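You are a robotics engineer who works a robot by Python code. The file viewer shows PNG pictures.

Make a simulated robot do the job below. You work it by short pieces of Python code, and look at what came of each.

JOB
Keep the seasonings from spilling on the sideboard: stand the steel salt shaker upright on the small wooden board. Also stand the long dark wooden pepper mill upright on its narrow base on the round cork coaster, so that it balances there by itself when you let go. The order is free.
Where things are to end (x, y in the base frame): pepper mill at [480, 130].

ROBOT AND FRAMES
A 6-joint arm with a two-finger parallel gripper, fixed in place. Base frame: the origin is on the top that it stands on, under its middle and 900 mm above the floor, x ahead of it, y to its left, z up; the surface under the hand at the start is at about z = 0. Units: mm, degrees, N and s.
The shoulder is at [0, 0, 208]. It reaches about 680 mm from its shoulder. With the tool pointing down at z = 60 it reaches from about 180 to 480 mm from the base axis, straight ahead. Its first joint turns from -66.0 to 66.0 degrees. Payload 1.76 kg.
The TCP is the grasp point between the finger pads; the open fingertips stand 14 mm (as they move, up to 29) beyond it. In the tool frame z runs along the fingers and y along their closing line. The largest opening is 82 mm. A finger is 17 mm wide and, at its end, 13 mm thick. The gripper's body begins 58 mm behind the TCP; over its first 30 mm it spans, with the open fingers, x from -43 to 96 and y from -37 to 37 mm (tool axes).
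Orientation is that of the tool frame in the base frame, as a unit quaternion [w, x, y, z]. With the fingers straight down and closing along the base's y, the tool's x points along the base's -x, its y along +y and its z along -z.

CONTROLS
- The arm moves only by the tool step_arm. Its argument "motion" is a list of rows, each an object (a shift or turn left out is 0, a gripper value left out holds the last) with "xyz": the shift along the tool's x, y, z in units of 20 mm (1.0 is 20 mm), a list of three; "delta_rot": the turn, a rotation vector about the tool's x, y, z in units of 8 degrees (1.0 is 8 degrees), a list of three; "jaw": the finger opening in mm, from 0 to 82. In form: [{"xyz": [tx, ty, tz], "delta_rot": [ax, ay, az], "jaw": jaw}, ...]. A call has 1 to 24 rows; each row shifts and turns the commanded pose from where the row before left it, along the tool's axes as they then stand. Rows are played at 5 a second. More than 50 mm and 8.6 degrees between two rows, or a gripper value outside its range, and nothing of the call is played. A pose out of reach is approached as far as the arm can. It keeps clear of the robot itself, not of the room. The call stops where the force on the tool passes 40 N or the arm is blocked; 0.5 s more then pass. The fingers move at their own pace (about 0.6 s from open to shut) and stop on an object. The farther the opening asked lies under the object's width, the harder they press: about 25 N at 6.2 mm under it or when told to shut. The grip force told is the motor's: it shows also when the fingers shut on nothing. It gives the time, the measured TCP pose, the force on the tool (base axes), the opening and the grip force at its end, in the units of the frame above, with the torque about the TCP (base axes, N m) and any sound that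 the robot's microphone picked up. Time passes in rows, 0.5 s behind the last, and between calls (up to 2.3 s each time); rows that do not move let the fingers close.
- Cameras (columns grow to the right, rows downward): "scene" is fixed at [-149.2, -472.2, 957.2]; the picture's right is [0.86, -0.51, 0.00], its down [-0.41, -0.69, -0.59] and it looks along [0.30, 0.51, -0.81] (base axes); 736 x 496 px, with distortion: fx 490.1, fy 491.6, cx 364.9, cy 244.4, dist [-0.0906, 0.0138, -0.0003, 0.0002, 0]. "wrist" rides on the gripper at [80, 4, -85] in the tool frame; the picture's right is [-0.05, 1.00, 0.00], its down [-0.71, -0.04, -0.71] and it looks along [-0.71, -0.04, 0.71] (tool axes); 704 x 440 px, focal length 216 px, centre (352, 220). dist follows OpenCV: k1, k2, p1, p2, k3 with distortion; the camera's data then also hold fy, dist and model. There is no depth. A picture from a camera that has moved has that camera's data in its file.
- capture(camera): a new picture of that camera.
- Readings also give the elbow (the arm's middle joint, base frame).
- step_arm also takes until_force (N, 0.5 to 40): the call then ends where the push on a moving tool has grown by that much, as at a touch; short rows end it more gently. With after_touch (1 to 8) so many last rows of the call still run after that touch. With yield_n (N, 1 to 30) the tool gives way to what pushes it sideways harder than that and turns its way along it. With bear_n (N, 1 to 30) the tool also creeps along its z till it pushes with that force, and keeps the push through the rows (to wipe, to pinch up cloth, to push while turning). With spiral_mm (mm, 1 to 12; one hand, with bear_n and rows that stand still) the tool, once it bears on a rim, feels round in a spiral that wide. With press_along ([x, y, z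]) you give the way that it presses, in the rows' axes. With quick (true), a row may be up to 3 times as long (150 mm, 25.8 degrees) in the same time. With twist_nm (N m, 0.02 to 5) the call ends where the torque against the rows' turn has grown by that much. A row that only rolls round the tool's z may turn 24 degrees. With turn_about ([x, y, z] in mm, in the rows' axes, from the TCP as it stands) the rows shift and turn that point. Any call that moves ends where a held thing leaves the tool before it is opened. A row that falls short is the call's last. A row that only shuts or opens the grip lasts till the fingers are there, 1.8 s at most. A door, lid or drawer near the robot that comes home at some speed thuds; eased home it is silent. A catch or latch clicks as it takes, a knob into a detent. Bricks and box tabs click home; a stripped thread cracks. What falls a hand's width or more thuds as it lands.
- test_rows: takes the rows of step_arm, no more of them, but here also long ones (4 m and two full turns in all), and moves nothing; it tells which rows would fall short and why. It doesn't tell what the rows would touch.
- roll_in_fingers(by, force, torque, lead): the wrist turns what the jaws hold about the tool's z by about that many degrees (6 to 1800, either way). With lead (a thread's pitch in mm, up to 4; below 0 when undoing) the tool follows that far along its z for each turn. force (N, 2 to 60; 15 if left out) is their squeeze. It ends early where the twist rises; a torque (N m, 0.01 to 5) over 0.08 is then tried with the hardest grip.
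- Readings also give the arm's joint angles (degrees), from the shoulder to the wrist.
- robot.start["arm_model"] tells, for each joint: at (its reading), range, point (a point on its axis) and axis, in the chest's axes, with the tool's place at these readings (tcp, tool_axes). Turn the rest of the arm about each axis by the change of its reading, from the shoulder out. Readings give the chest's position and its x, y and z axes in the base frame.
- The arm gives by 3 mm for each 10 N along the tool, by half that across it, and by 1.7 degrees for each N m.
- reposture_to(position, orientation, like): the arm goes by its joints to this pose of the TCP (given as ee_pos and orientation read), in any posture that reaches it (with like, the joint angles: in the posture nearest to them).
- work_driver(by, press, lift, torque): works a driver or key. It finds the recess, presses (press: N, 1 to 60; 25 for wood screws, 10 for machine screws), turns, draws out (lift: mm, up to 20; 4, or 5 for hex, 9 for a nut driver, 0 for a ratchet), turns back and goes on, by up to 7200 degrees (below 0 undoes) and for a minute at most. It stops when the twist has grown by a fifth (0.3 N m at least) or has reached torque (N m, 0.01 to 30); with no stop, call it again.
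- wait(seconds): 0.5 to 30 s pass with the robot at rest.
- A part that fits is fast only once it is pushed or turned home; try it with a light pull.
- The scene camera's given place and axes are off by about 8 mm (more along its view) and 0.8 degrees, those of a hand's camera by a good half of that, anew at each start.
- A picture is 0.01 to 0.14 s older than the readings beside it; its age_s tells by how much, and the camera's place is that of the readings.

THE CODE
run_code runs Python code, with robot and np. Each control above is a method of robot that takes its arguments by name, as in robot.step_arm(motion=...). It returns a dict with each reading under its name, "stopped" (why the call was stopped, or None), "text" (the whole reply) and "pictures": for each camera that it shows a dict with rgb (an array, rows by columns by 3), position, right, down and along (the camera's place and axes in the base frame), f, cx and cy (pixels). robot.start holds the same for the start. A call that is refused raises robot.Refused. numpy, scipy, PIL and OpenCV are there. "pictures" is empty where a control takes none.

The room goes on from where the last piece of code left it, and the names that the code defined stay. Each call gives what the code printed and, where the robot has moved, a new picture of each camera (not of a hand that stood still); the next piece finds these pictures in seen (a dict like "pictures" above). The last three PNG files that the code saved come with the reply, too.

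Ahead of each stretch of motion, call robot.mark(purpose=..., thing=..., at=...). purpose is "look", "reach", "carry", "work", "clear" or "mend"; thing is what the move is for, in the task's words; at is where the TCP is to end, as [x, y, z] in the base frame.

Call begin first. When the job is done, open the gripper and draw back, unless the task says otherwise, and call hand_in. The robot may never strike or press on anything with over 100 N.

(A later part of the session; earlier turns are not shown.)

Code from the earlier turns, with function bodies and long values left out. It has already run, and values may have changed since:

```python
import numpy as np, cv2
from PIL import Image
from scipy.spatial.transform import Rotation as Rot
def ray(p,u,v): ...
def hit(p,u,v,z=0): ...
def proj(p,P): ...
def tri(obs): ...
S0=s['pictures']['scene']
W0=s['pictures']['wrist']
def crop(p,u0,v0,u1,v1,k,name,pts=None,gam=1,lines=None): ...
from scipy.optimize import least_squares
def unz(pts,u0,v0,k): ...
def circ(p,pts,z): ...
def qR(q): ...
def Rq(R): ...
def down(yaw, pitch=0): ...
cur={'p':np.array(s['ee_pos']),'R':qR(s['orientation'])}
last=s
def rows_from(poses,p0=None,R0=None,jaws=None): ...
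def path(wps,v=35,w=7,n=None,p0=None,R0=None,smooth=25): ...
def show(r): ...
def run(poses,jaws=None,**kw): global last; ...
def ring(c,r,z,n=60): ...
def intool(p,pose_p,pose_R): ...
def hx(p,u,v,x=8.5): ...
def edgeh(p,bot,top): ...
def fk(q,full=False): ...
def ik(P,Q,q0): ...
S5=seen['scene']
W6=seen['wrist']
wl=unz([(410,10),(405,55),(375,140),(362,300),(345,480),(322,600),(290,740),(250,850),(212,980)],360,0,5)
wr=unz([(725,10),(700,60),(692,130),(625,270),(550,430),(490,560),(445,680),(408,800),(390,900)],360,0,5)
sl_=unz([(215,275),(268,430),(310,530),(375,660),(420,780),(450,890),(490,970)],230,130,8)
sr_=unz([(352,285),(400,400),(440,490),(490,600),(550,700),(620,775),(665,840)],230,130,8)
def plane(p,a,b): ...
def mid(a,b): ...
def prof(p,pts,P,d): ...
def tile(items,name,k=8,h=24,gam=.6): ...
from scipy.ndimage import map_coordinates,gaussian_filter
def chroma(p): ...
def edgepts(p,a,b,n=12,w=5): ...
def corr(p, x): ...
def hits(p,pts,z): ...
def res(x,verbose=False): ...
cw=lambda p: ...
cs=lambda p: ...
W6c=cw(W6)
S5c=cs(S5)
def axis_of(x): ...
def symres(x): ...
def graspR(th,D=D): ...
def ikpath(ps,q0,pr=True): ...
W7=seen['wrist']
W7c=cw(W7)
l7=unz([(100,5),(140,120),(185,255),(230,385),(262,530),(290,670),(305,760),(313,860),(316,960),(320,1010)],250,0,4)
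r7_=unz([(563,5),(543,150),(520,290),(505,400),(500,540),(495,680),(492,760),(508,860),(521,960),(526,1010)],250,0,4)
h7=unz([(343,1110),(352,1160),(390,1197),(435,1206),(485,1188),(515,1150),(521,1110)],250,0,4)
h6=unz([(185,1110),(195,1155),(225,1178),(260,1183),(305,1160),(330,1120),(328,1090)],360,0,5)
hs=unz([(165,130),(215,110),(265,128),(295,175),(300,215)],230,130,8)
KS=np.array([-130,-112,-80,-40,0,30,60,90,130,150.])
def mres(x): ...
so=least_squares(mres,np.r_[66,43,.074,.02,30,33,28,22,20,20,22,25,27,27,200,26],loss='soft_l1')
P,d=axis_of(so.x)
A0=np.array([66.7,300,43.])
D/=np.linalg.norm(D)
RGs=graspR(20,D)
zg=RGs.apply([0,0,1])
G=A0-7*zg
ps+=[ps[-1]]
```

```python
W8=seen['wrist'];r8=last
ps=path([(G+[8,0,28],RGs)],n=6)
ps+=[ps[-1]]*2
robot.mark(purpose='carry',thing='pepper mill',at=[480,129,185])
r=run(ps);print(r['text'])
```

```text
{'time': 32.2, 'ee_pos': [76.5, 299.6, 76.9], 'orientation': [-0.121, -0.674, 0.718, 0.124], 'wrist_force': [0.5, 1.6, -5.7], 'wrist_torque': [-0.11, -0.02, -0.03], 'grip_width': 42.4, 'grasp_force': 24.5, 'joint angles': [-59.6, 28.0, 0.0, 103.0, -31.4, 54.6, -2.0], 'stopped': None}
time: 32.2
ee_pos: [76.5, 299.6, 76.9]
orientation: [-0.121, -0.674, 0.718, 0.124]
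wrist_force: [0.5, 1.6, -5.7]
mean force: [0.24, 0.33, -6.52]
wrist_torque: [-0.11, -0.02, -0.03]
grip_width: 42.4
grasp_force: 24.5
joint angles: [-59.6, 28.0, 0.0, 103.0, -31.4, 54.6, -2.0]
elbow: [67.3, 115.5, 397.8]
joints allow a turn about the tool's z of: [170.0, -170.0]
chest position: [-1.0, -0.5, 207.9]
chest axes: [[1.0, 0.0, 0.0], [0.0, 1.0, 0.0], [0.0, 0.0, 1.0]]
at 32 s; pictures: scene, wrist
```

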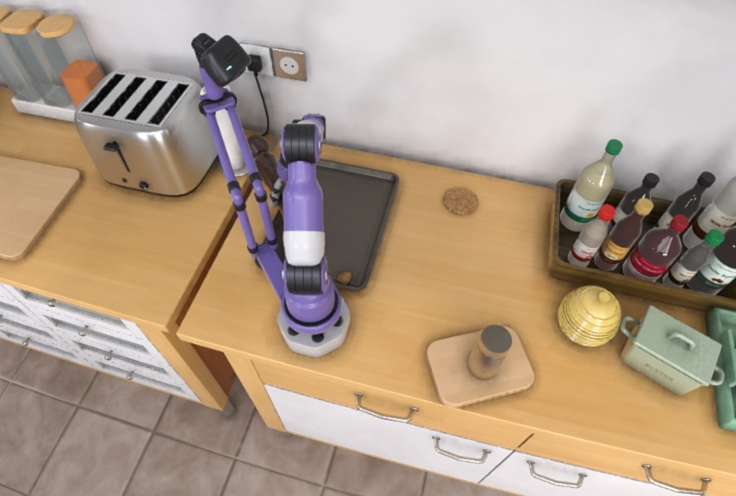

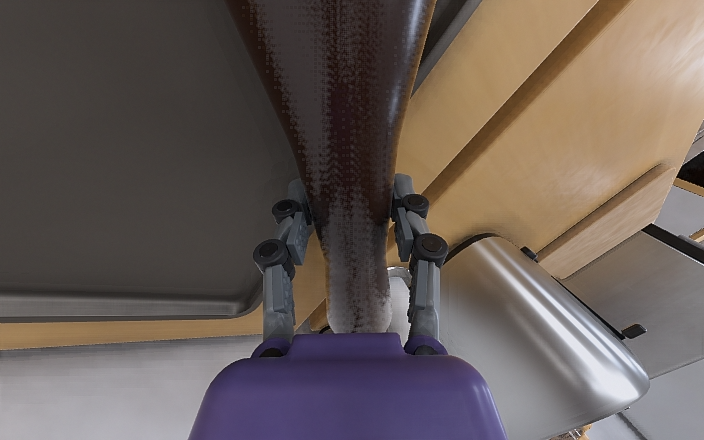

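```python
W9=seen['wrist'];r9=last
cur['p']=np.array(last['ee_pos']);cur['R']=qR(last['orientation'])
wa=[hit(cw(W0),704,20),hit(cw(W0),345,259),hit(W6c,0,32),hit(W6c,200,148),hit(cs(S0),390,158),hit(cs(S0),540,185)]
print([round(float(a[0]+a[1])) for a in wa])
def lean(R,a): return R*Rot.from_euler('x',-a,degrees=True)
print(np.degrees((lean(down(86.5,0),20).inv()*cur['R']).as_rotvec()))
def pol(r_,a,z):return [r_*np.cos(np.radians(a)),r_*np.sin(np.radians(a)),z]
END=np.array([480-7*np.cos(np.radians(15)),129-7*np.sin(np.radians(15)),228])
wps=[(pol(305,68,140),lean(down(79,14),14)),(pol(315,57,200),lean(down(64,38),6)),(pol(355,42,230),down(44,64)),(pol(420,27,236),down(28,83)),(END,down(15,90))]
ps=path(wps,v=25,w=5.5,n=24)
q=np.array(last['joint angles']);pp,RR=cur['p'],cur['R']
for P_,Q_ in ps:
    q,e=ik(P_,Q_,q);H=P_+Q_.apply([-200,0,7]);B=P_+Q_.apply([178,0,7]);xv=Q_.apply([1,0,0])
    print(P_,q,round(e,1),'step',round(np.linalg.norm(P_-pp)),round(np.degrees((RR.inv()*Q_).magnitude()),1),'wall',round((765-H[0]-H[1])/2**.5-31),'H',H,'Bz',round(B[2]-38*np.sqrt(max(0,1-xv[2]**2))),'Br',round(np.hypot(*B[:2])))
    pp,RR=P_,Q_
print(robot.test_rows(motion=rows_from(ps))['text'])
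Image.fromarray(np.hstack([W8['rgb'][:,200:500],W9['rgb'][:,200:500]])).resize((1500,1100),Image.BICUBIC).save('a.png')
```

```text
[769, 767, 808, 805, 757, 770]
[0.  0.3 0.2]
[ 80.7 297.6  84.7] [-58.7  25.5   0.  104.6 -30.8  53.9  -2.6] 0.0 step 9 1.9 wall 92 H [ 93.8 497.3  81.9] Bz 37 Br 137
[ 90.7 292.9 102.7] [-56.6  19.8   0.  107.9 -30.   52.4  -3.8] 0.0 step 21 4.5 wall 84 H [110.8 491.8 112.6] Bz 44 Br 136
[104.  286.9 125.2] [-53.6  12.8   0.  111.8 -29.4  50.3  -5.2] 0.0 step 27 6.2 wall 74 H [133.2 483.  152.8] Bz 51 Br 137
[116.7 281.9 143.1] [-50.7   6.8   0.  115.2 -28.6  47.5  -6.4] 0.0 step 22 6.2 wall 66 H [154.3 473.2 188. ] Bz 54 Br 141
[128.2 277.8 158.2] [-48.6   1.6   0.  118.3 -27.3  44.4  -6.8] 0.0 step 19 6.2 wall 59 H [175.2 462.6 218.7] Bz 56 Br 145
[139.1 274.2 171.7] [-46.7  -3.2   0.  121.2 -25.8  40.9  -7.1] 0.0 step 18 6.2 wall 54 H [194.2 450.9 247.7] Bz 58 Br 152
[149.9 270.8 183.5] [-44.9  -7.4   0.  124.1 -24.4  37.   -7.2] 0.0 step 16 6.2 wall 51 H [211.7 437.8 274.8] Bz 58 Br 160
[161.4 267.3 193.4] [-43.1 -11.    0.  127.1 -23.   32.4  -7.5] 0.0 step 16 6.2 wall 49 H [228.5 423.1 299.6] Bz 57 Br 171
[174.1 263.4 201.4] [-41.4 -13.9   0.  129.9 -21.5  27.4  -7.7] 0.0 step 16 6.2 wall 49 H [245.2 406.9 321.4] Bz 55 Br 183
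[187.8 259.5 208.4] [-40.8 -16.2   0.  132.3 -18.5  22.3  -7.5] 0.0 step 16 6.2 wall 49 H [261.9 390.4 340.3] Bz 54 Br 196
[202.2 255.6 214.7] [-40.5 -17.8   0.  134.5 -15.4  16.7  -7. ] 0.0 step 16 6.2 wall 50 H [277.8 373.2 357.9] Bz 53 Br 212
[217.6 251.4 220.3] [-40.2 -18.5   0.  136.5 -12.2  10.5  -6.3] 0.0 step 17 6.2 wall 52 H [293. 355. 374.] Bz 52 Br 229
[234.2 246.7 225. ] [-39.8 -18.2   0.  138.2  -9.2   3.7  -5.2] 0.0 step 18 6.2 wall 55 H [307.9 335.8 388.3] Bz 51 Br 249
[252.3 241.3 228.5] [-39.2 -16.9   0.  139.6  -6.4  -3.7  -4. ] 0.0 step 19 6.2 wall 59 H [322.6 315.4 400.5] Bz 51 Br 270
[272.4 234.6 230.9] [-37.9 -14.3   0.  140.3  -4.2 -11.8  -3. ] 0.0 step 21 6.0 wall 63 H [337.1 294.8 410.4] Bz 50 Br 293
[297.  225.3 232.9] [-34.9 -10.2   0.  140.   -3.6 -20.   -3.1] 0.0 step 26 5.8 wall 67 H [353.6 273.2 418.8] Bz 50 Br 319
[324.3 214.  234.6] [-31.1  -5.    0.  138.6  -4.  -28.2  -3.5] 0.0 step 30 5.8 wall 70 H [371.7 249.8 425.7] Bz 51 Br 349
[352.1 201.5 235.7] [-27.6   0.8   0.  136.3  -4.2 -36.3  -3.6] 0.0 step 31 5.8 wall 75 H [389.2 225.7 430.8] Bz 52 Br 379
[378.  188.7 236. ] [-24.9   6.6   0.  133.3  -3.6 -43.2  -2.8] 0.0 step 29 5.4 wall 80 H [405.  202.8 433.8] Bz 54 Br 409
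[402.5 175.1 235.3] [-22.2  11.1   0.  129.4  -3.2 -45.4  -2.6] 0.0 step 28 3.5 wall 78 H [424.7 185.7 433.9] Bz 54 Br 430
[426.5 160.2 233.7] [-19.6  15.6   0.  125.2  -2.4 -47.5  -2.1] 0.0 step 28 3.5 wall 78 H [443.7 167.7 433. ] Bz 53 Br 452
[449.9 144.4 231.3] [-17.3  20.3   0.  120.8  -1.3 -49.3  -1.2] 0.0 step 28 3.5 wall 78 H [462.  148.9 431. ] Bz 52 Br 474
[466.4 132.3 229. ] [-15.8  23.7   0.  117.3  -0.3 -50.5  -0.2] 0.0 step 21 2.5 wall 79 H [474.8 134.9 429. ] Bz 51 Br 490
[473.2 127.2 228. ] [-15.2  25.1   0.  115.8   0.2 -50.9   0.2] 0.0 step 9 1.1 wall 79 H [480. 129. 428.] Bz 50 Br 497
every row is in reach
at 32 s; pictures: scene, wrist, a.png
```

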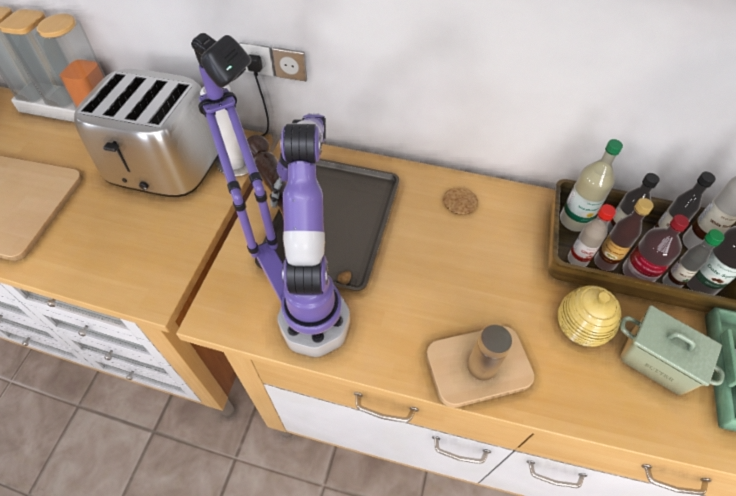

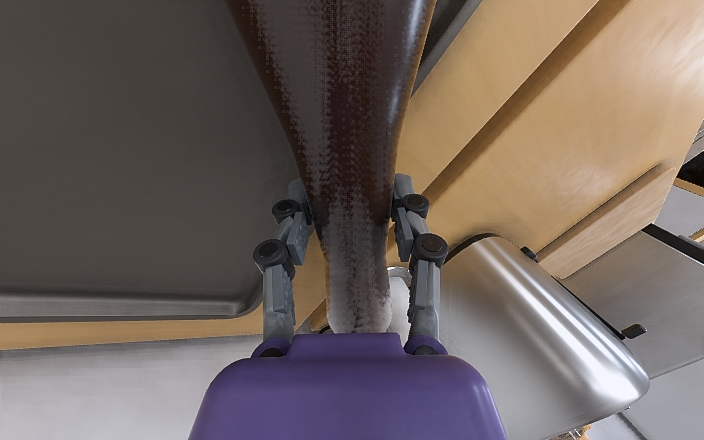

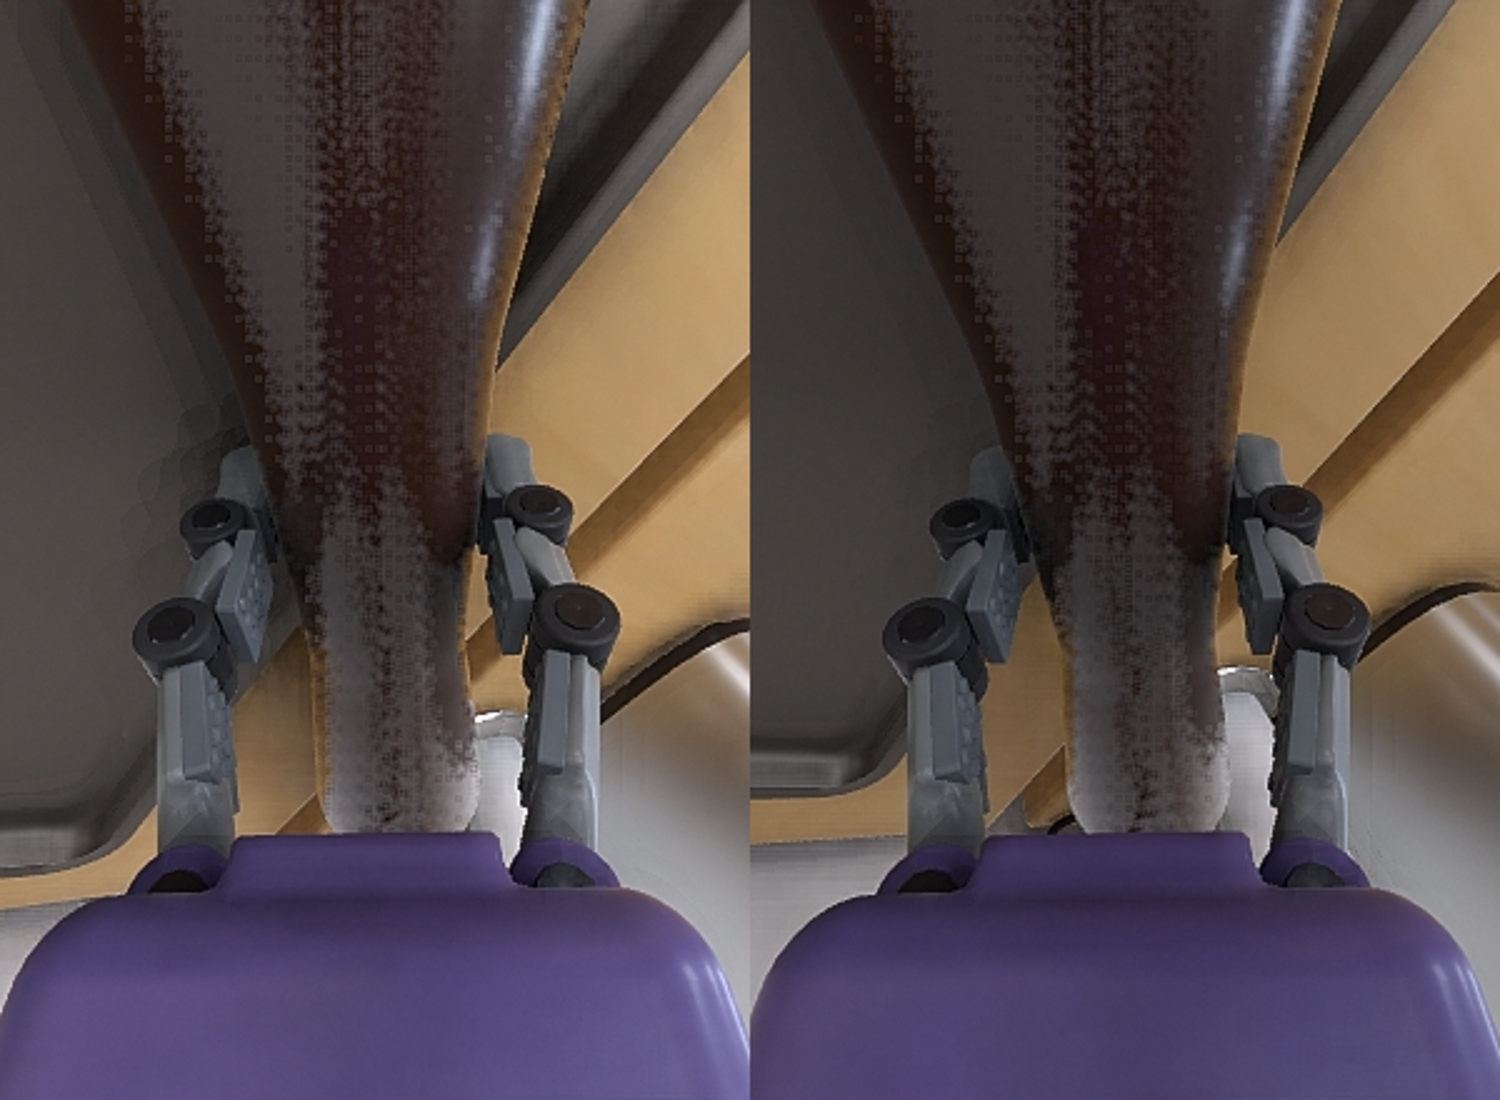

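```python
END[2]=228
wps=[(pol(305,68,144),lean(down(79,13),14)),(pol(315,57,208),lean(down(64,38),6)),(pol(355,42,240),down(44,64)),(pol(420,27,242),down(28,82)),(END,down(15,90))]
ps=path(wps,v=22,w=5.5,n=24)
print(robot.test_rows(motion=rows_from(ps))['text'])
robot.mark(purpose='carry',thing='pepper mill',at=[473,127,185])
r=run(ps)
```

```text
every row is in reach
{'time': 37.3, 'ee_pos': [474.4, 126.6, 226.4], 'orientation': [0.7, -0.091, 0.702, 0.095], 'wrist_force': [-1.1, 0.5, -6.9], 'wrist_torque': [-0.02, 0.11, -0.03], 'grip_width': 42.4, 'grasp_force': 25.0, 'joint angles': [-14.8, 25.3, 0.0, 115.9, -0.3, -51.2, 0.2], 'stopped': None}
at 37 s; pictures: scene, wrist
```

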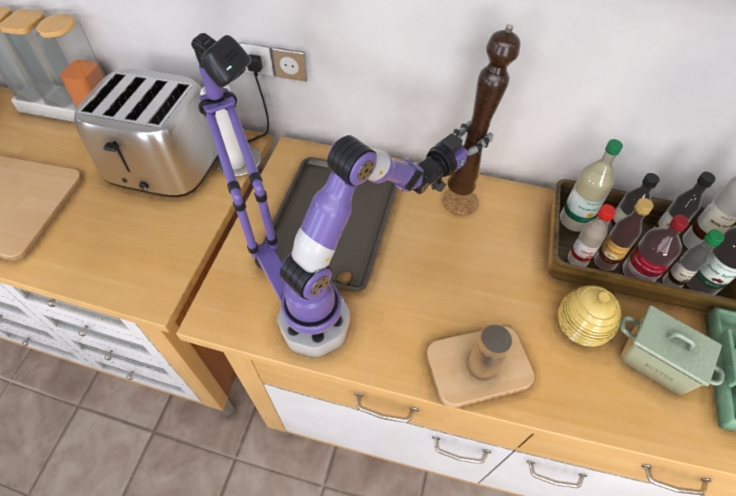

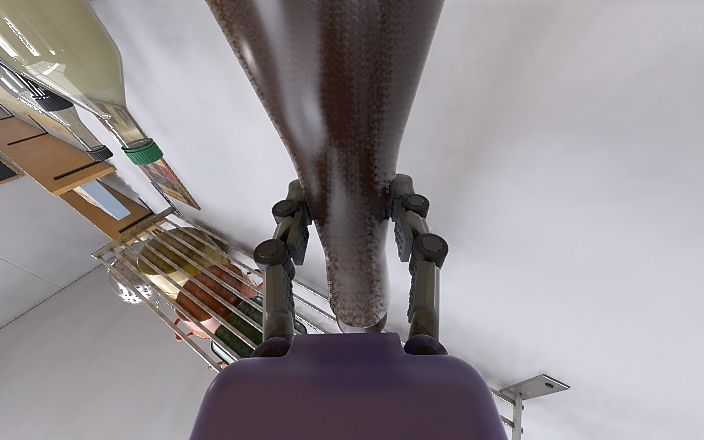

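```python
W10=seen['wrist'];S10=seen['scene'];r10=last
cur['p']=np.array(last['ee_pos']);cur['R']=qR(last['orientation'])
print(cur['R'].as_matrix()*100)
crop(S10,420,15,540,225,6,'a.png',gam=.6)
crop(W10,190,0,470,345,4,'b.png',gam=.6)
crop(S10,430,150,500,225,14,'c.png',gam=.6)
```

```text
[[  -0.4  -26.1   96.5]
 [   0.5   96.5   26.1]
 [-100.     0.6   -0.2]]
at 37 s; pictures: a.png, b.png, c.png
```

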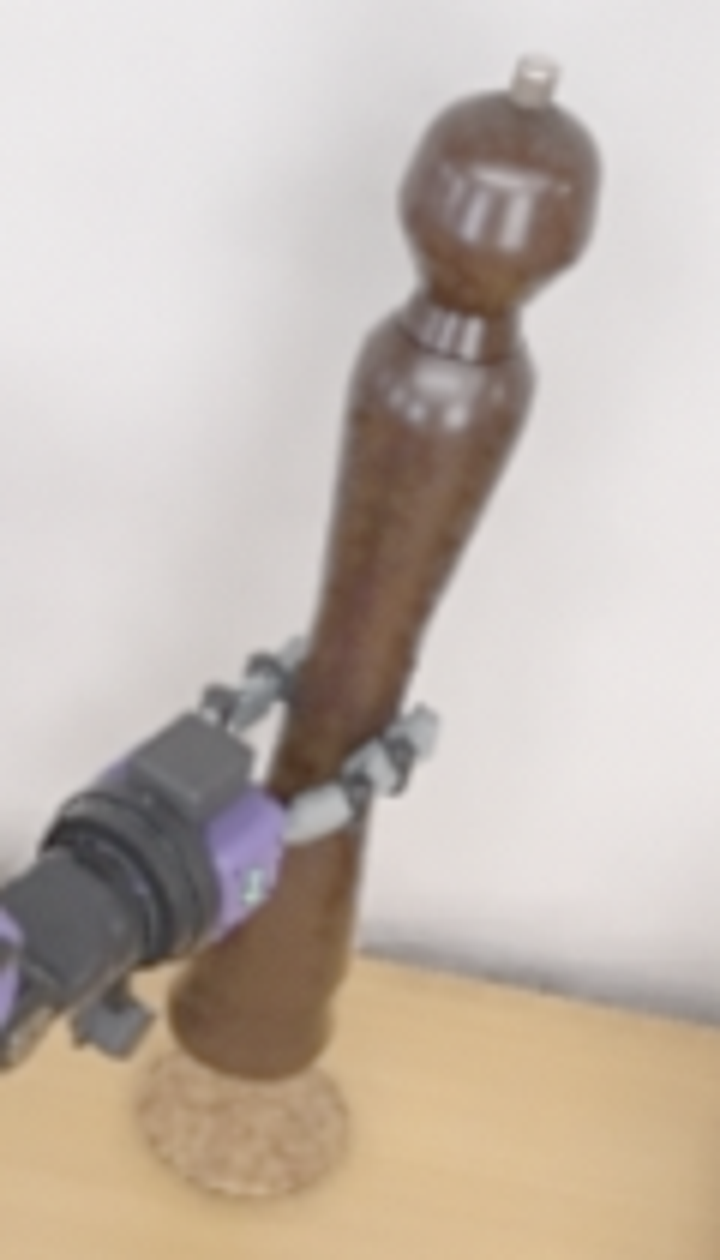

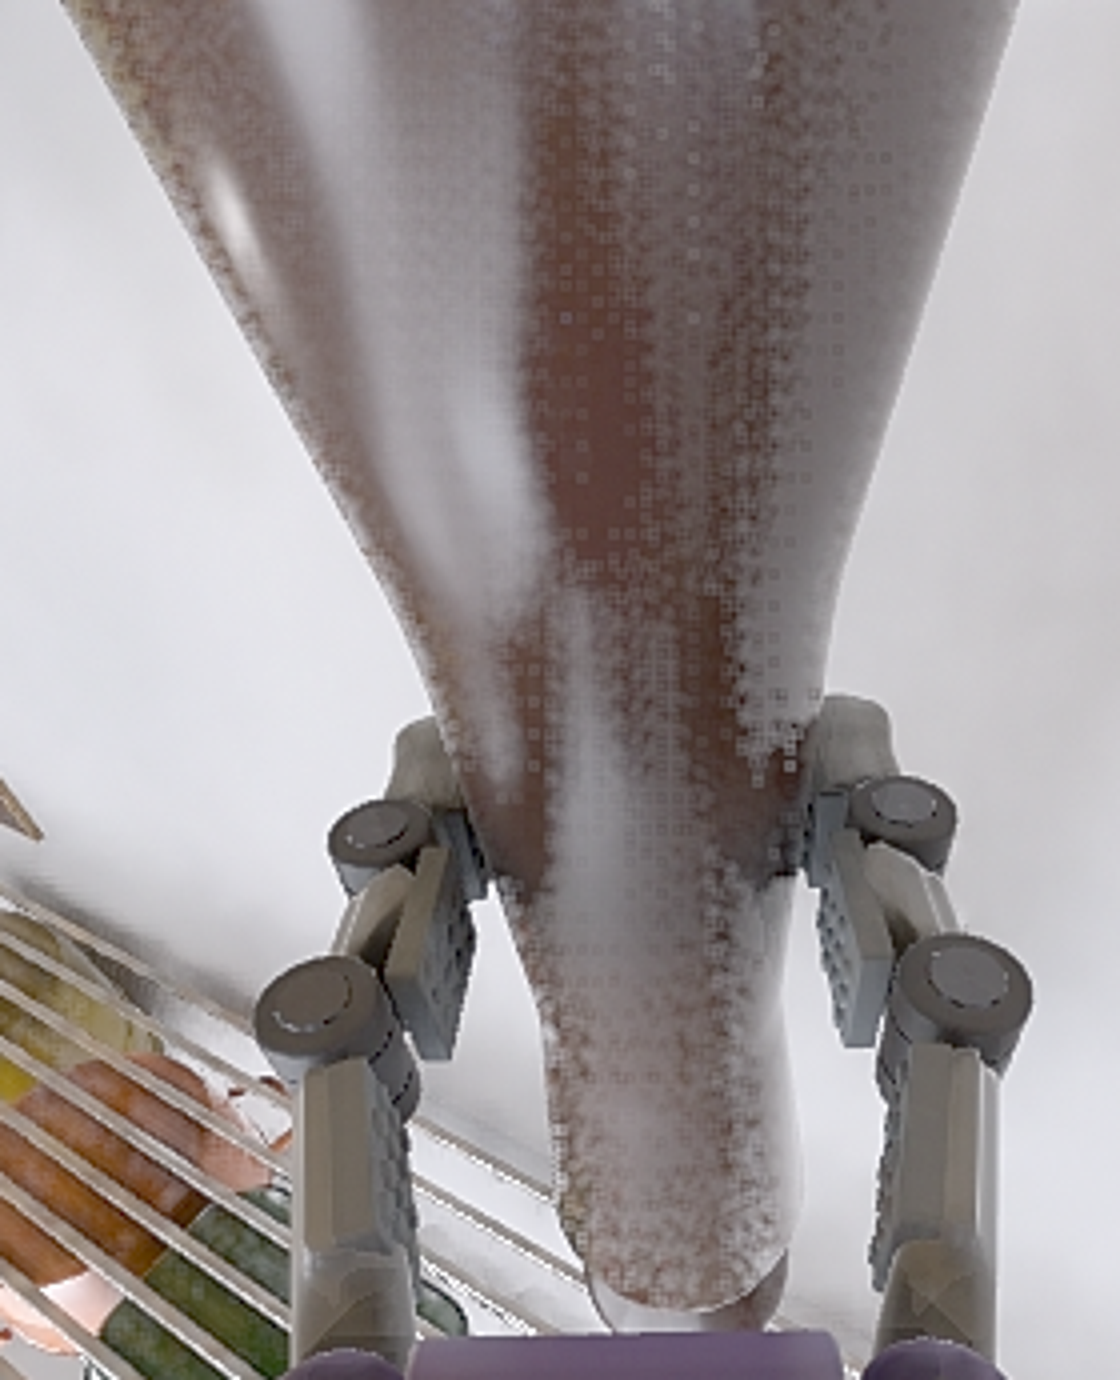

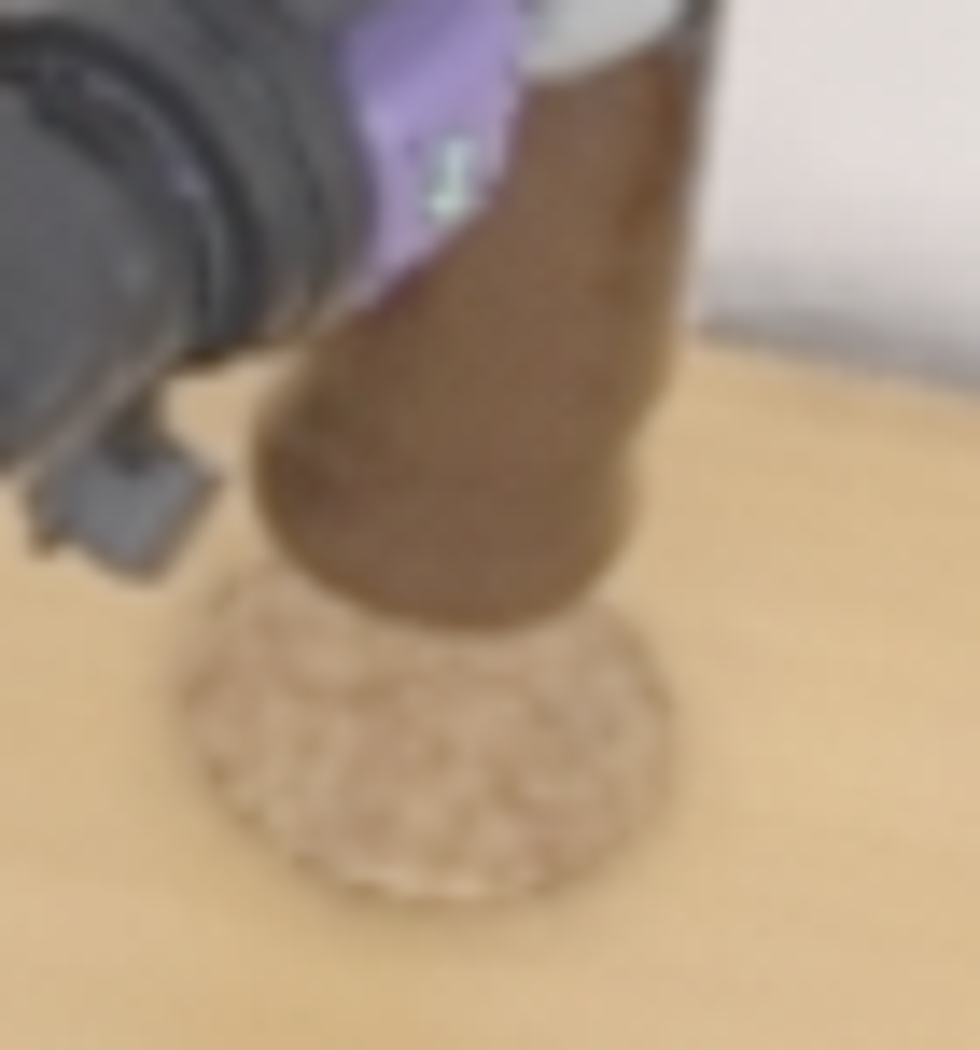

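```python
def snap(p,pts,w=2.0,lum=True):
    a=p['rgb'].astype(float);pts=np.array(pts,float);out=[];ss=np.arange(-w,w+.01,.05)
    ch=[gaussian_filter(a[...,i],.5) for i in range(3)]
    for i,q in enumerate(pts):
        t=pts[min(i+1,len(pts)-1)]-pts[max(i-1,0)];t/=np.linalg.norm(t);nn=np.array([-t[1],t[0]]);g=0
        for off in(-1,0,1):
            pp=q+off*.6*t+np.outer(ss,nn)
            g=g+np.sqrt(sum(np.gradient(map_coordinates(c,[pp[:,1],pp[:,0]],order=3,mode='nearest'))**2 for c in ch))
        out.append(tuple(q+ss[np.argmax(g)]*nn))
    return out
def dens(pts,k=2):
    pts=np.array(pts,float);t=np.linspace(0,len(pts)-1,(len(pts)-1)*k+1);return np.c_[np.interp(t,range(len(pts)),pts[:,0]),np.interp(t,range(len(pts)),pts[:,1])]
l10=snap(W10,dens(unz([(68,12),(170,200),(275,390),(380,585),(428,695)],190,0,4),3))+snap(W10,dens(unz([(503,910),(540,1010),(552,1110),(556,1200)],190,0,4)))
r10_=snap(W10,dens(unz([(1016,12),(955,210),(895,400),(843,580),(826,680)],190,0,4),3))+snap(W10,dens(unz([(793,900),(785,1000),(798,1110),(803,1190)],190,0,4)))
t10=snap(W10,unz([(562,1232),(590,1275),(635,1302),(690,1311),(740,1297),(780,1260),(798,1220)],190,0,4),1.2)
h10=snap(W10,unz([(588,1290),(596,1310),(608,1328)],190,0,4),1)+snap(W10,unz([(788,1270),(783,1300),(770,1325)],190,0,4),1)
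sL=snap(S10,dens(unz([(505,92),(450,105),(415,150),(402,205),(415,255),(424,285),(395,318),(362,345),(346,400),(336,490),(325,570),(312,630)],420,15,6)),1.5)
sR=snap(S10,dens(unz([(560,110),(592,145),(602,195),(585,255),(540,292),(521,320),(534,380),(520,440),(478,525),(438,605),(416,660),(407,700)],420,15,6)),1.5)
sB=snap(S10,dens(unz([(712,50),(697,180),(682,310),(668,380),(638,440),(635,510),(605,575),(540,620),(460,630),(370,610),(295,560),(256,490),(258,420),(290,365)],430,150,14)),1.5)
crop(S10,420,15,540,225,6,'a.png',gam=.6,pts=sL+sR+sB)
crop(W10,190,0,470,345,4,'b.png',gam=.6,pts=l10+r10_+t10+h10)
crop(W8,190,0,470,345,4,'c.png',gam=.5)
```

```text
at 37 s; pictures: a.png, b.png, c.png
```

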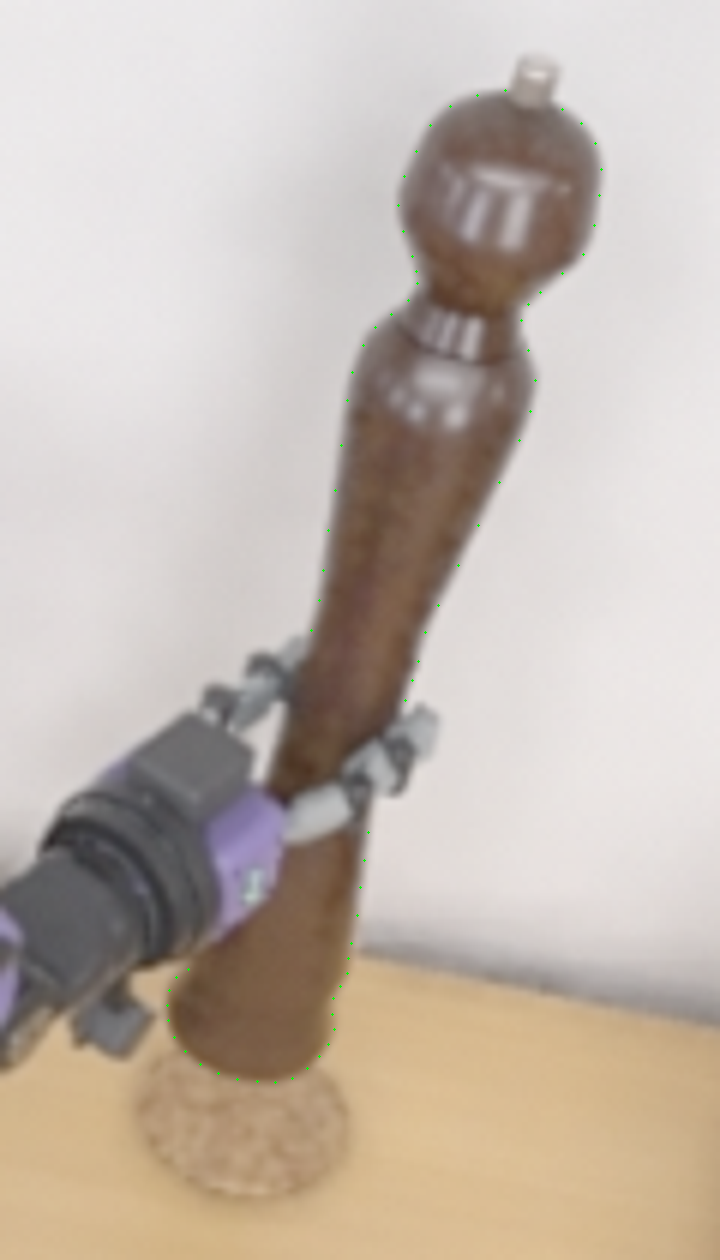

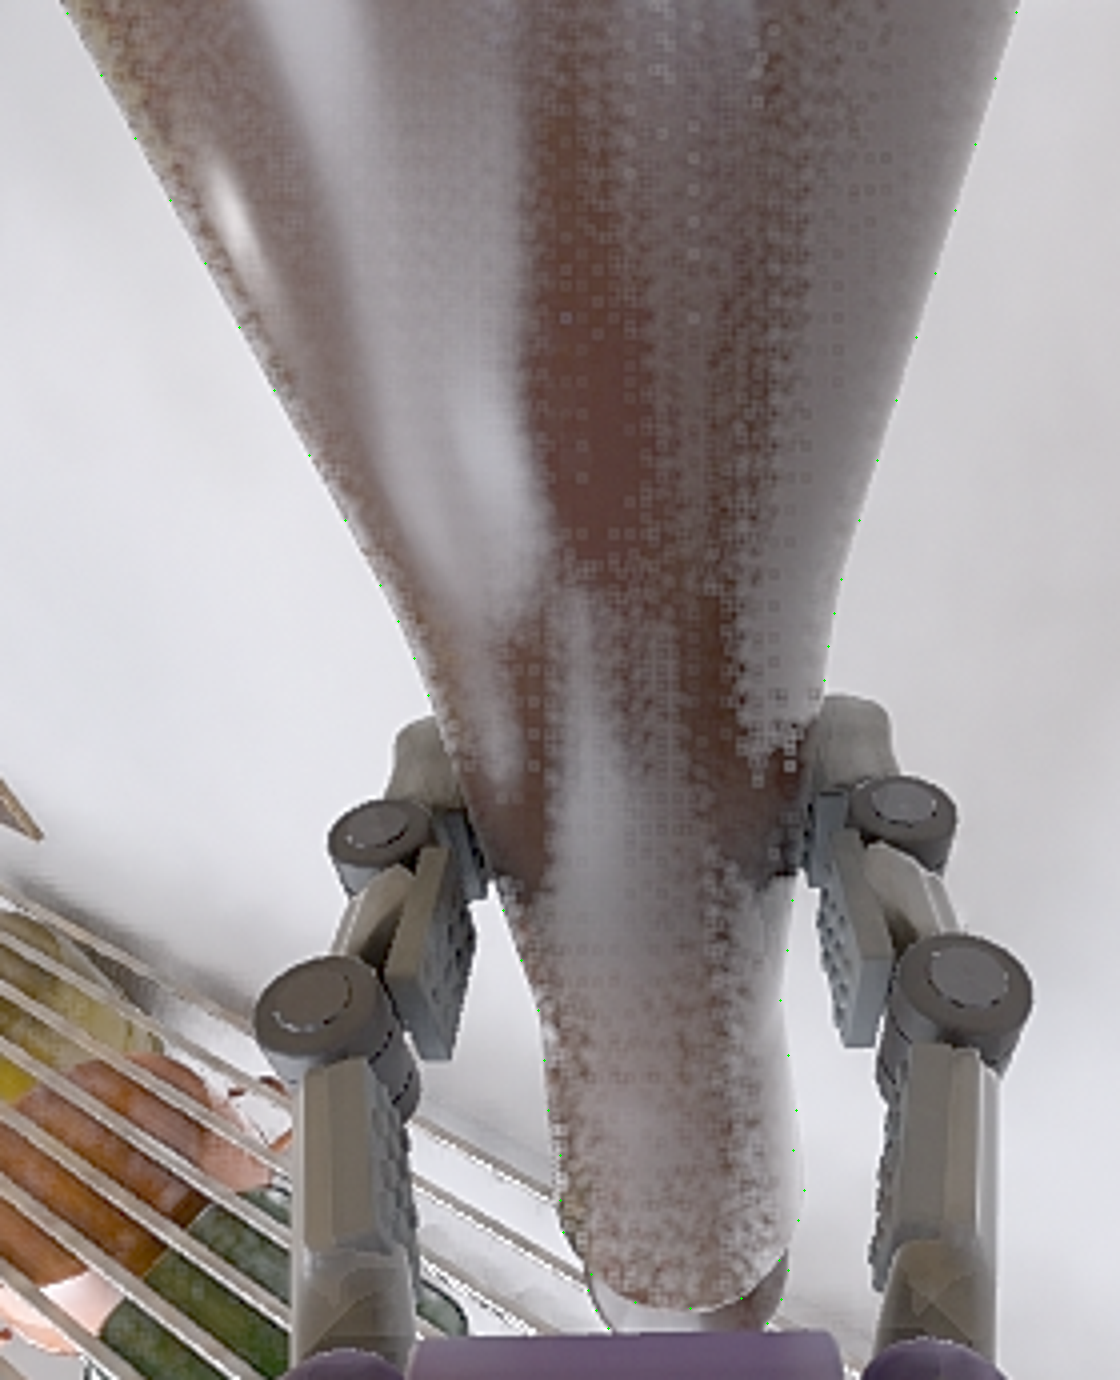

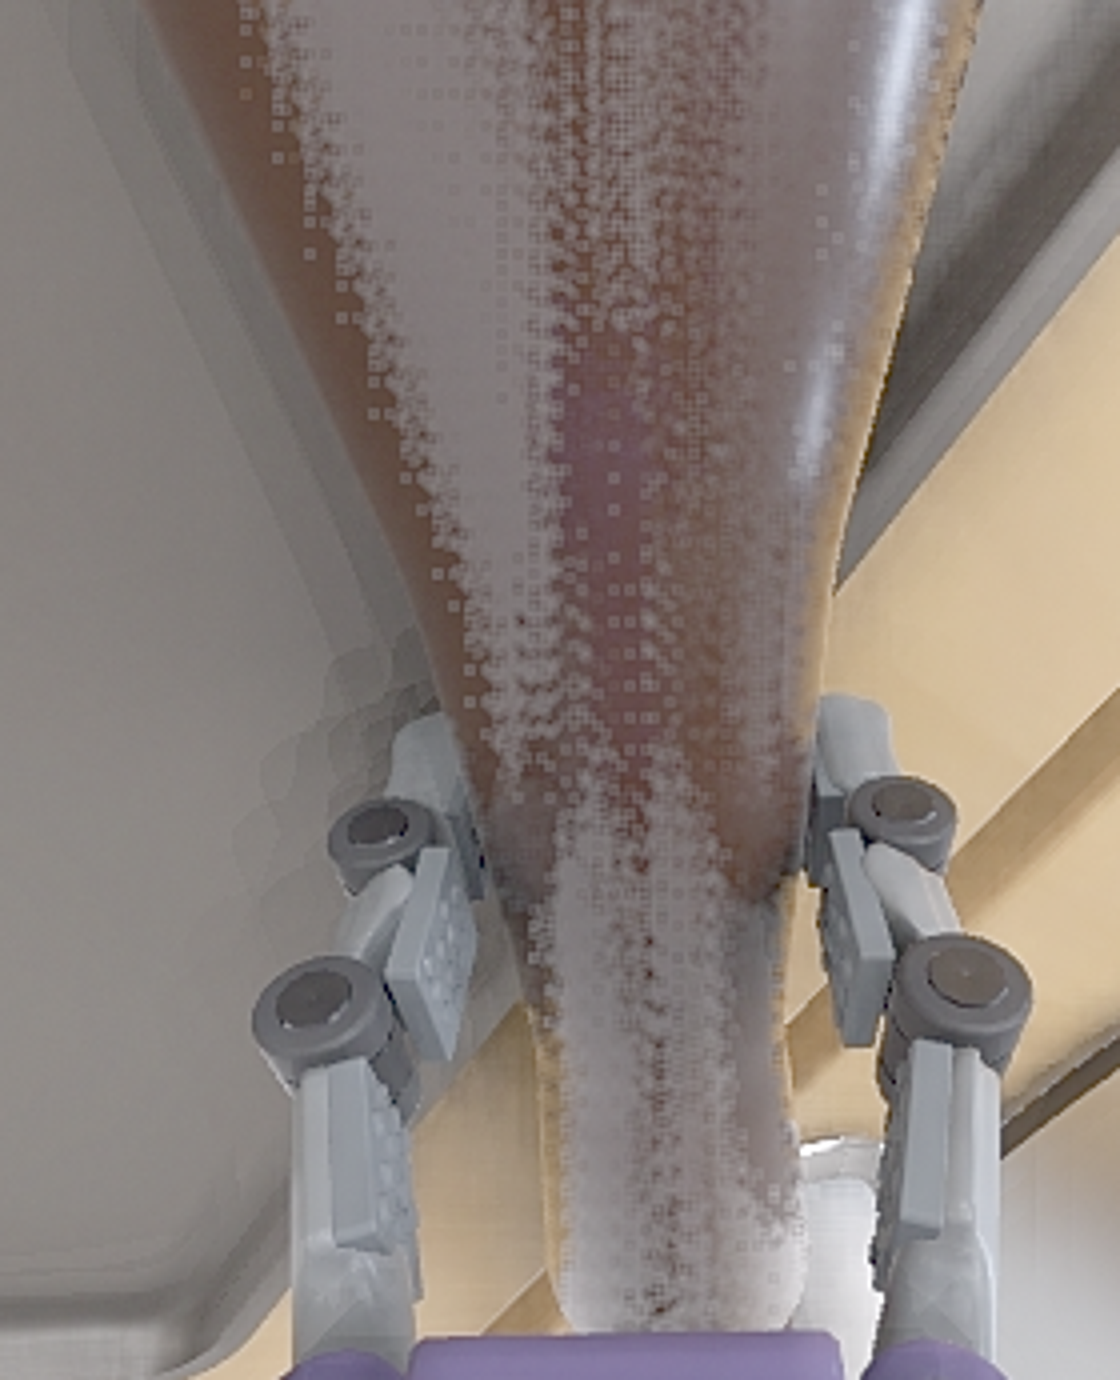

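```python
l8=snap(W8,dens(unz([(152,12),(245,210),(335,400),(410,575),(440,690)],190,0,4),3),1.5)+snap(W8,dens(unz([(505,920),(530,1030),(545,1150),(550,1260)],190,0,4)),1.5)
r8_=snap(W8,dens(unz([(982,12),(930,210),(882,400),(838,570),(822,680)],190,0,4),3),1.5)+snap(W8,dens(unz([(795,900),(787,1010),(795,1110),(806,1240)],190,0,4)),1.5)
KS=np.array([-140,-125,-112,-80,-40,-15,10,40,70,100,125,140,152,165,178,190,205,220,235,245.])
R0=np.array([32,30,32.6,28.5,22,20.7,20,20,23.5,27,30.5,28,20,16,24,31,31,26,15,5.])
def rays(p,pts):
    E=np.array([ray(p,*uv)[1] for uv in pts]);return np.array(p['position']),E
def sil(o,E,P,d,sb,rr):
    ks=np.r_[sb,KS[KS>sb+1]];r_=np.r_[rr[0],rr[KS>sb+1]]
    ss=np.r_[np.arange(sb,244,1.5),ks[1:]];rs=np.interp(ss,ks,r_)
    t=(ss[None,:]-(o-P)@d)/(E@d)[:,None]
    Xp=o+t[...,None]*E[:,None,:]-P-ss[None,:,None]*d
    rho=np.linalg.norm(Xp,axis=2)
    # perpendicular miss distance of the ray from each ring
    n=Xp/rho[...,None];k=np.sqrt(1-(np.einsum('ijk,ik->ij',n,E))**2)
    c=np.abs(E@d)[:,None];ne=np.einsum('ijk,ik->ij',n,E);k=c/np.sqrt(c*c+ne**2)
    return ((rho-rs)*k).min(1)
def sil2(o,E,P,d,sb,rr):
    ks=np.r_[sb,KS[KS>sb+1]];r_=np.r_[rr[0],rr[KS>sb+1]];out=[]
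    t0=np.array([np.linalg.lstsq(np.c_[d,-e],o-P,rcond=None)[0][1] for e in E])
    T=t0[:,None]+np.arange(-70,70,.35)[None,:]
    Xp=o+T[...,None]*E[:,None,:]-P;s_=Xp@d;rho=np.sqrt(np.maximum((Xp**2).sum(2)-s_**2,0))
    r1=np.interp(s_,ks,r_);sl=(np.interp(s_+1,ks,r_)-np.interp(s_-1,ks,r_))/2
    f=np.maximum(np.maximum((rho-r1)/np.sqrt(1+sl**2),sb-s_),s_-ks[-1])
    return f.min(1)
def frame(x):
    d=np.array([x[3],x[4],1.]);return np.array(x[:3]),d/np.linalg.norm(d)
obsL=[(W6,'w',wl+wr+h6,.6),(W7,'w',l7+r7_+h7,1.2),(S5,'s',sl_[2:]+sr_+hs,.35)]
obsG=[(W8,'w',l8+r8_,2.)]
obsH=[(W10,'w',l10+r10_+t10+h10,2.),(S10,'s',sL+sR+sB,1.)]
def prep(obs):return [(rays(cw(p) if k=='w' else cs(p),pts),w) for p,k,pts,w in obs]
oL,oG,oH=prep(obsL),prep(obsG),prep(obsH)
def fres(x,parts=False):
    rr=x[14:];sb=x[13];out=[]
    for obs,(P,d) in((oL,axis_of(x[:4])),(oG,axis_of(x[4:8])),(oH,frame(x[8:13]))):
        for (o,E),w in obs:out.append(w*sil2(o,E,P,d,sb,rr))
    out.append((rr-R0)*.08);out.append((x[4:8]-x[:4])*[.3,.3,30,100])
    if parts:print([round(float(np.sqrt(np.mean(o**2))),2) for o in out])
    return np.concatenate(out)
x0=np.r_[66.7,43.5,.06,0,66.7,43.5,.06,0,480,129,226,.09,.03,-155,R0]
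xs=np.r_[1,1,.01,.01,1,1,.01,.01,1,1,1,.01,.01,1,np.ones(len(R0))]
def jac(f,x,xs):
    return np.array([(f(x+np.eye(len(x))[i]*xs[i]*.15)-f(x-np.eye(len(x))[i]*xs[i]*.15))/(.3*xs[i]) for i in range(len(x))]).T
so=least_squares(fres,x0,jac=lambda x:jac(fres,x,xs),x_scale=xs,loss='soft_l1',max_nfev=25);XM=so.x;fres(XM,True)
np.set_printoptions(precision=3);print(XM[:4],XM[4:8],XM[8:14]);np.set_printoptions(precision=1);print(np.c_[KS,XM[14:]].T)
Pm,dm=frame(XM[8:13]);print('tool frame',cur['R'].inv().apply(Pm-cur['p']),cur['R'].inv().apply(dm)*57.3,'base',Pm+dm*XM[13],'lean',dm*57.3)
```

```text
[0.62, 0.51, 0.71, 0.37, 3.88, 1.04, 0.2, 0.13]
[66.053 41.376  0.06  -0.003] [65.273 41.348  0.06  -0.005] [ 483.803  131.171  229.702    0.123    0.03  -160.739]
[[-140.  -125.  -112.   -80.   -40.   -15.    10.    40.    70.   100.
   125.   140.   152.   165.   178.   190.   205.   220.   235.   245. ]
 [  32.6   30.5   32.5   28.8   22.5   21.3   21.4   20.8   24.2   27.8
    31.1   29.4   21.9   16.8   23.8   30.4   32.3   26.4    4.5    5. ]]
tool frame [-3.3  2.  10.3] [-56.9   0.2   7.1] base [464.1 126.3  70.2] lean [ 7.   1.7 56.8]
at 37 s; pictures: none, as the robot has not moved
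```

```python
def sil2(o,E,P,d,sb,rr):
    ks=np.r_[sb,KS[KS>sb+1]];r_=np.r_[rr[0],rr[KS>sb+1]]
    t0=np.array([np.linalg.lstsq(np.c_[d,-e],o-P,rcond=None)[0][1] for e in E])
    t0=np.minimum(t0,np.linalg.norm(P+d*200-o)+20) if np.linalg.norm(P-o)<200 else t0
    T=t0[:,None]+np.arange(-130,70,.4)[None,:]
    Xp=o+T[...,None]*E[:,None,:]-P;s_=Xp@d;rho=np.sqrt(np.maximum((Xp**2).sum(2)-s_**2,0))
    r1=np.interp(s_,ks,r_);sl=(np.interp(s_+1,ks,r_)-np.interp(s_-1,ks,r_))/2
    f=np.maximum(np.maximum((rho-r1)/np.sqrt(1+sl**2),sb-s_),s_-ks[-1])
    return f.min(1)
oH0=list(oH)
for name,ww in(('both',(2,1)),('wrist',(2,.05)),('scene',(.2,1))):
    oH=[(oH0[0][0],ww[0]),(oH0[1][0],ww[1])]
    so=least_squares(fres,XM,jac=lambda x:jac(fres,x,xs),x_scale=xs,loss='soft_l1',max_nfev=15);x=so.x;fres(x,True)
    Pm,dm=frame(x[8:13]);print(name,'lying',x[:2],x[2:4]*57.3,'tool frame',cur['R'].inv().apply(Pm-cur['p']),cur['R'].inv().apply(dm)*57.3,'base',Pm+dm*x[13],'sb',round(x[13],1),'lean',dm*57.3)
    if name=='both':XB=x.copy();print(sil2(*oH[0][0],Pm,dm,x[13],x[14:]))
oH=oH0
```

```text
[0.63, 0.5, 0.71, 0.37, 5.29, 0.98, 0.17, 0.12]
both lying [66.  41.1] [ 3.5 -0.1] tool frame [-3.1  2.  10.4] [-56.9   0.2   6.9] base [464.8 126.5  69.6] sb -161.0 lean [ 6.8  1.7 56.9]
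[  0.2   0.   -0.   -0.   -0.1  -0.1  -0.1  -0.1  -0.1  -0.1   0.    0.1
   0.1   0.3   0.4   0.5   0.2   0.2  -2.   -0.5   0.    0.    0.1   0.1
   0.1   0.1   0.1   0.    0.1   0.2   0.2   0.2   0.4   0.4   0.7   0.1
   0.4   0.7  -1.5   1.7   1.8  -1.   -9.1 -13.3  -8.5  -1.3   2.5   1.3
   1.5   1.6   1.5   1.8   1.8]
[0.42, 0.45, 0.7, 0.34, 5.84, 0.14, 0.14, 0.17]
wrist lying [66.7 43.6] [ 3.4 -0.4] tool frame [-0.1  2.3  6.3] [-56.9   0.2   6.9] base [460.9 125.7  68.8] sb -158.9 lean [ 6.8  1.7 56.9]
[0.52, 0.44, 0.74, 0.34, 0.55, 0.61, 0.17, 0.44]
scene lying [66.8 43.9] [ 3.3 -0.7] tool frame [-1.2  1.1  9.8] [-56.7   0.9   8.2] base [462.1 122.8  73.4] sb -155.9 lean [ 7.9  2.7 56.7]
at 37 s; pictures: none, as the robot has not moved
```

```python
t7=snap(W7,unz([(325,1030),(345,1070),(380,1098),(425,1107),(470,1098),(505,1068),(523,1030)],250,0,4),1.2)
oH=prep([(W10,'w',l10+r10_+h10,2.),(S10,'s',sL+sR+sB,1.)])
oT=rays(cw(W10),t10);oT7=rays(cw(W7),t7)
def fres2(x,parts=False):
    rr=x[14:].copy();rr[KS>160]=1
    a=1.5*sil2(*oT,*frame(x[8:13]),x[13],rr);b=1.2*sil2(*oT7,*axis_of(x[:4]),x[13],rr)
    if parts:print(a,b)
    return np.r_[fres(x,parts),a,b]
oH0=list(oH)
for name,ww in(('both',(2,1)),('wrist',(2,.1))):
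    oH=[(oH0[0][0],ww[0]),(oH0[1][0],ww[1])]
    so=least_squares(fres2,XB,jac=lambda x:jac(fres2,x,xs),x_scale=xs,loss='soft_l1',max_nfev=20);x=so.x;fres2(x,True)
    Pm,dm=frame(x[8:13]);print(name,'lying',x[:2],x[2:4]*57.3,'tool frame',cur['R'].inv().apply(Pm-cur['p']),cur['R'].inv().apply(dm)*57.3,'base',Pm+dm*x[13],'sb',round(x[13],1),'lean',dm*57.3,x[14:])
    if name=='both':XB2=x.copy()
    else:XW=x.copy()
oH=oH0
```

```text
[ 0.4  0.  -0.  -0.4  1.6  0.6  0.9] [-0.6 -0.5  1.6 -0.2  1.9  0.1 -2.1]
[0.81, 0.48, 0.76, 0.41, 0.77, 1.16, 0.16, 0.14]
both lying [65.9 40.7] [ 3.5 -0.2] tool frame [-2.5  2.  10.2] [-56.9   0.2   6.7] base [465.2 126.6  69.2] sb -160.8 lean [ 6.6  1.6 56.9] [32.5 30.5 32.1 29.1 22.7 21.4 21.4 20.8 24.1 28.  29.5 32.2 21.8 16.6
 22.6 29.9 32.9 27.1  8.2  5.5]
[ 0.7 -0.1 -0.5 -1.   0.5  0.1  0.5] [ 0.1 -0.2  1.  -0.3  1.3  0.1 -1.5]
[0.66, 0.33, 0.68, 0.45, 0.74, 0.2, 0.31, 0.46]
wrist lying [66.4 42.4] [ 3.4 -0.5] tool frame [-0.7  2.2  7.5] [-56.9   0.2   7. ] base [462.4 126.   71.9] sb -156.4 lean [ 6.9  1.7 56.9] [32.6 29.7 32.8 28.5 22.1 20.9 20.9 20.5 24.  27.6 30.1 31.4  3.8 17.1
 21.2 28.9 32.5 26.5 13.2  3.7]
at 37 s; pictures: none, as the robot has not moved
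```

```python
dm_t=np.array([-np.cos(np.radians(6.8)),0.002,np.sin(np.radians(6.8))]);pm_t=np.array([-1.5,1.3,9.]);SB=-159.5
base_t=pm_t+SB*dm_t
dw=cur['R'].apply(dm_t);ax=np.cross(dw,[0,0,1]);Rn=Rot.from_rotvec(ax/np.linalg.norm(ax)*np.arcsin(np.linalg.norm(ax)))*cur['R']
Pn=np.array([480,129,17.])-Rn.apply(base_t);print(cur['p']+cur['R'].apply(base_t),Pn,ik(Pn,Rn,last['joint angles']))
ps=path([(Pn,Rn)],v=11,w=2)
print(len(ps),robot.test_rows(motion=rows_from(ps))['text'])
robot.mark(purpose='carry',thing='pepper mill',at=list(Pn-[0,0,12]))
r=run(ps)
```

```text
[464.  125.8  69.6] [471.9 125.5 173.9] (array([-14.3,  40.6,   0. , 114.5,  -2.5, -71.9,  -2.2]), 6.110109988278883e-13)
7 every row is in reach
{'time': 39.0, 'ee_pos': [472.2, 125.7, 174.2], 'orientation': [0.743, -0.088, 0.656, 0.099], 'wrist_force': [-0.6, -0.1, -6.4], 'wrist_torque': [0.01, 0.11, 0.0], 'grip_width': 42.4, 'grasp_force': 24.8, 'joint angles': [-14.7, 40.7, 0.0, 114.7, -1.0, -72.4, -0.9], 'stopped': None}
at 39 s; pictures: scene, wrist
```

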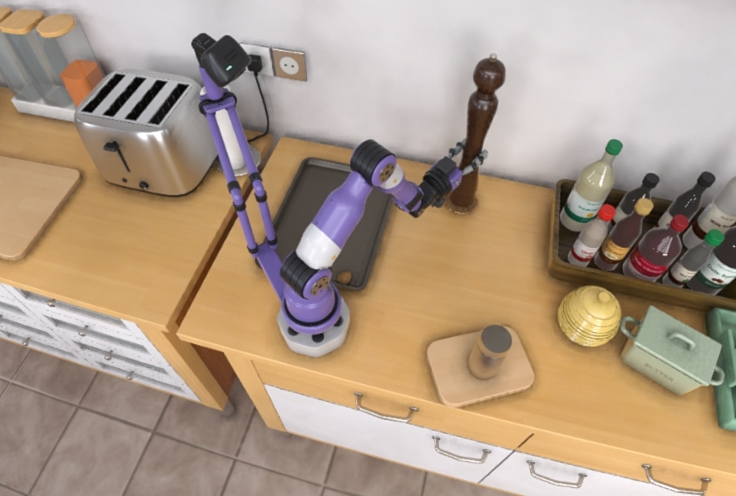

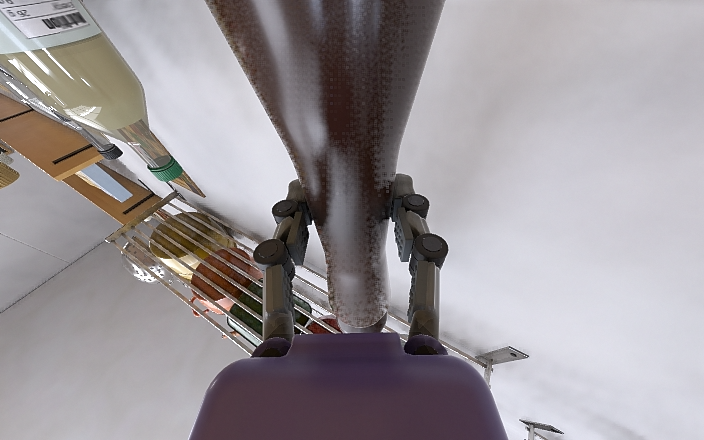

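```python
S11=seen['scene'];W11=seen['wrist']
Rm=qR(last['orientation']);Pt=np.array(last['ee_pos']);print('base',Pt+Rm.apply(base_t),'lean',Rm.apply(dm_t)*57.3)
def outline(p,B,rr):
    ks=np.r_[SB,KS];r_=np.r_[rr[0],rr];v=B[:2]-p['position'][:2];v/=np.linalg.norm(v);n=np.array([-v[1],v[0],0]);pts=[]
    for s_ in np.arange(SB,236,8):
        c=B+[0,0,s_-SB];rad=np.interp(s_,ks,r_);pts+=[c+n*rad,c-n*rad]
    pts+=[B+[0,0,255-SB]]
    return proj(p,np.r_[np.array(pts),ring(B,rr[0],B[2],30),ring((479.8,128.7),44.5,4,40)])
crop(S11,425,40,525,225,7,'a.png',gam=.6,pts=outline(cs(S11),Pt+Rm.apply(base_t),XB2[14:]))
```

```text
base [481.3 129.   17.3] lean [-0.3  0.1 57.3]
at 39 s; pictures: a.png
```

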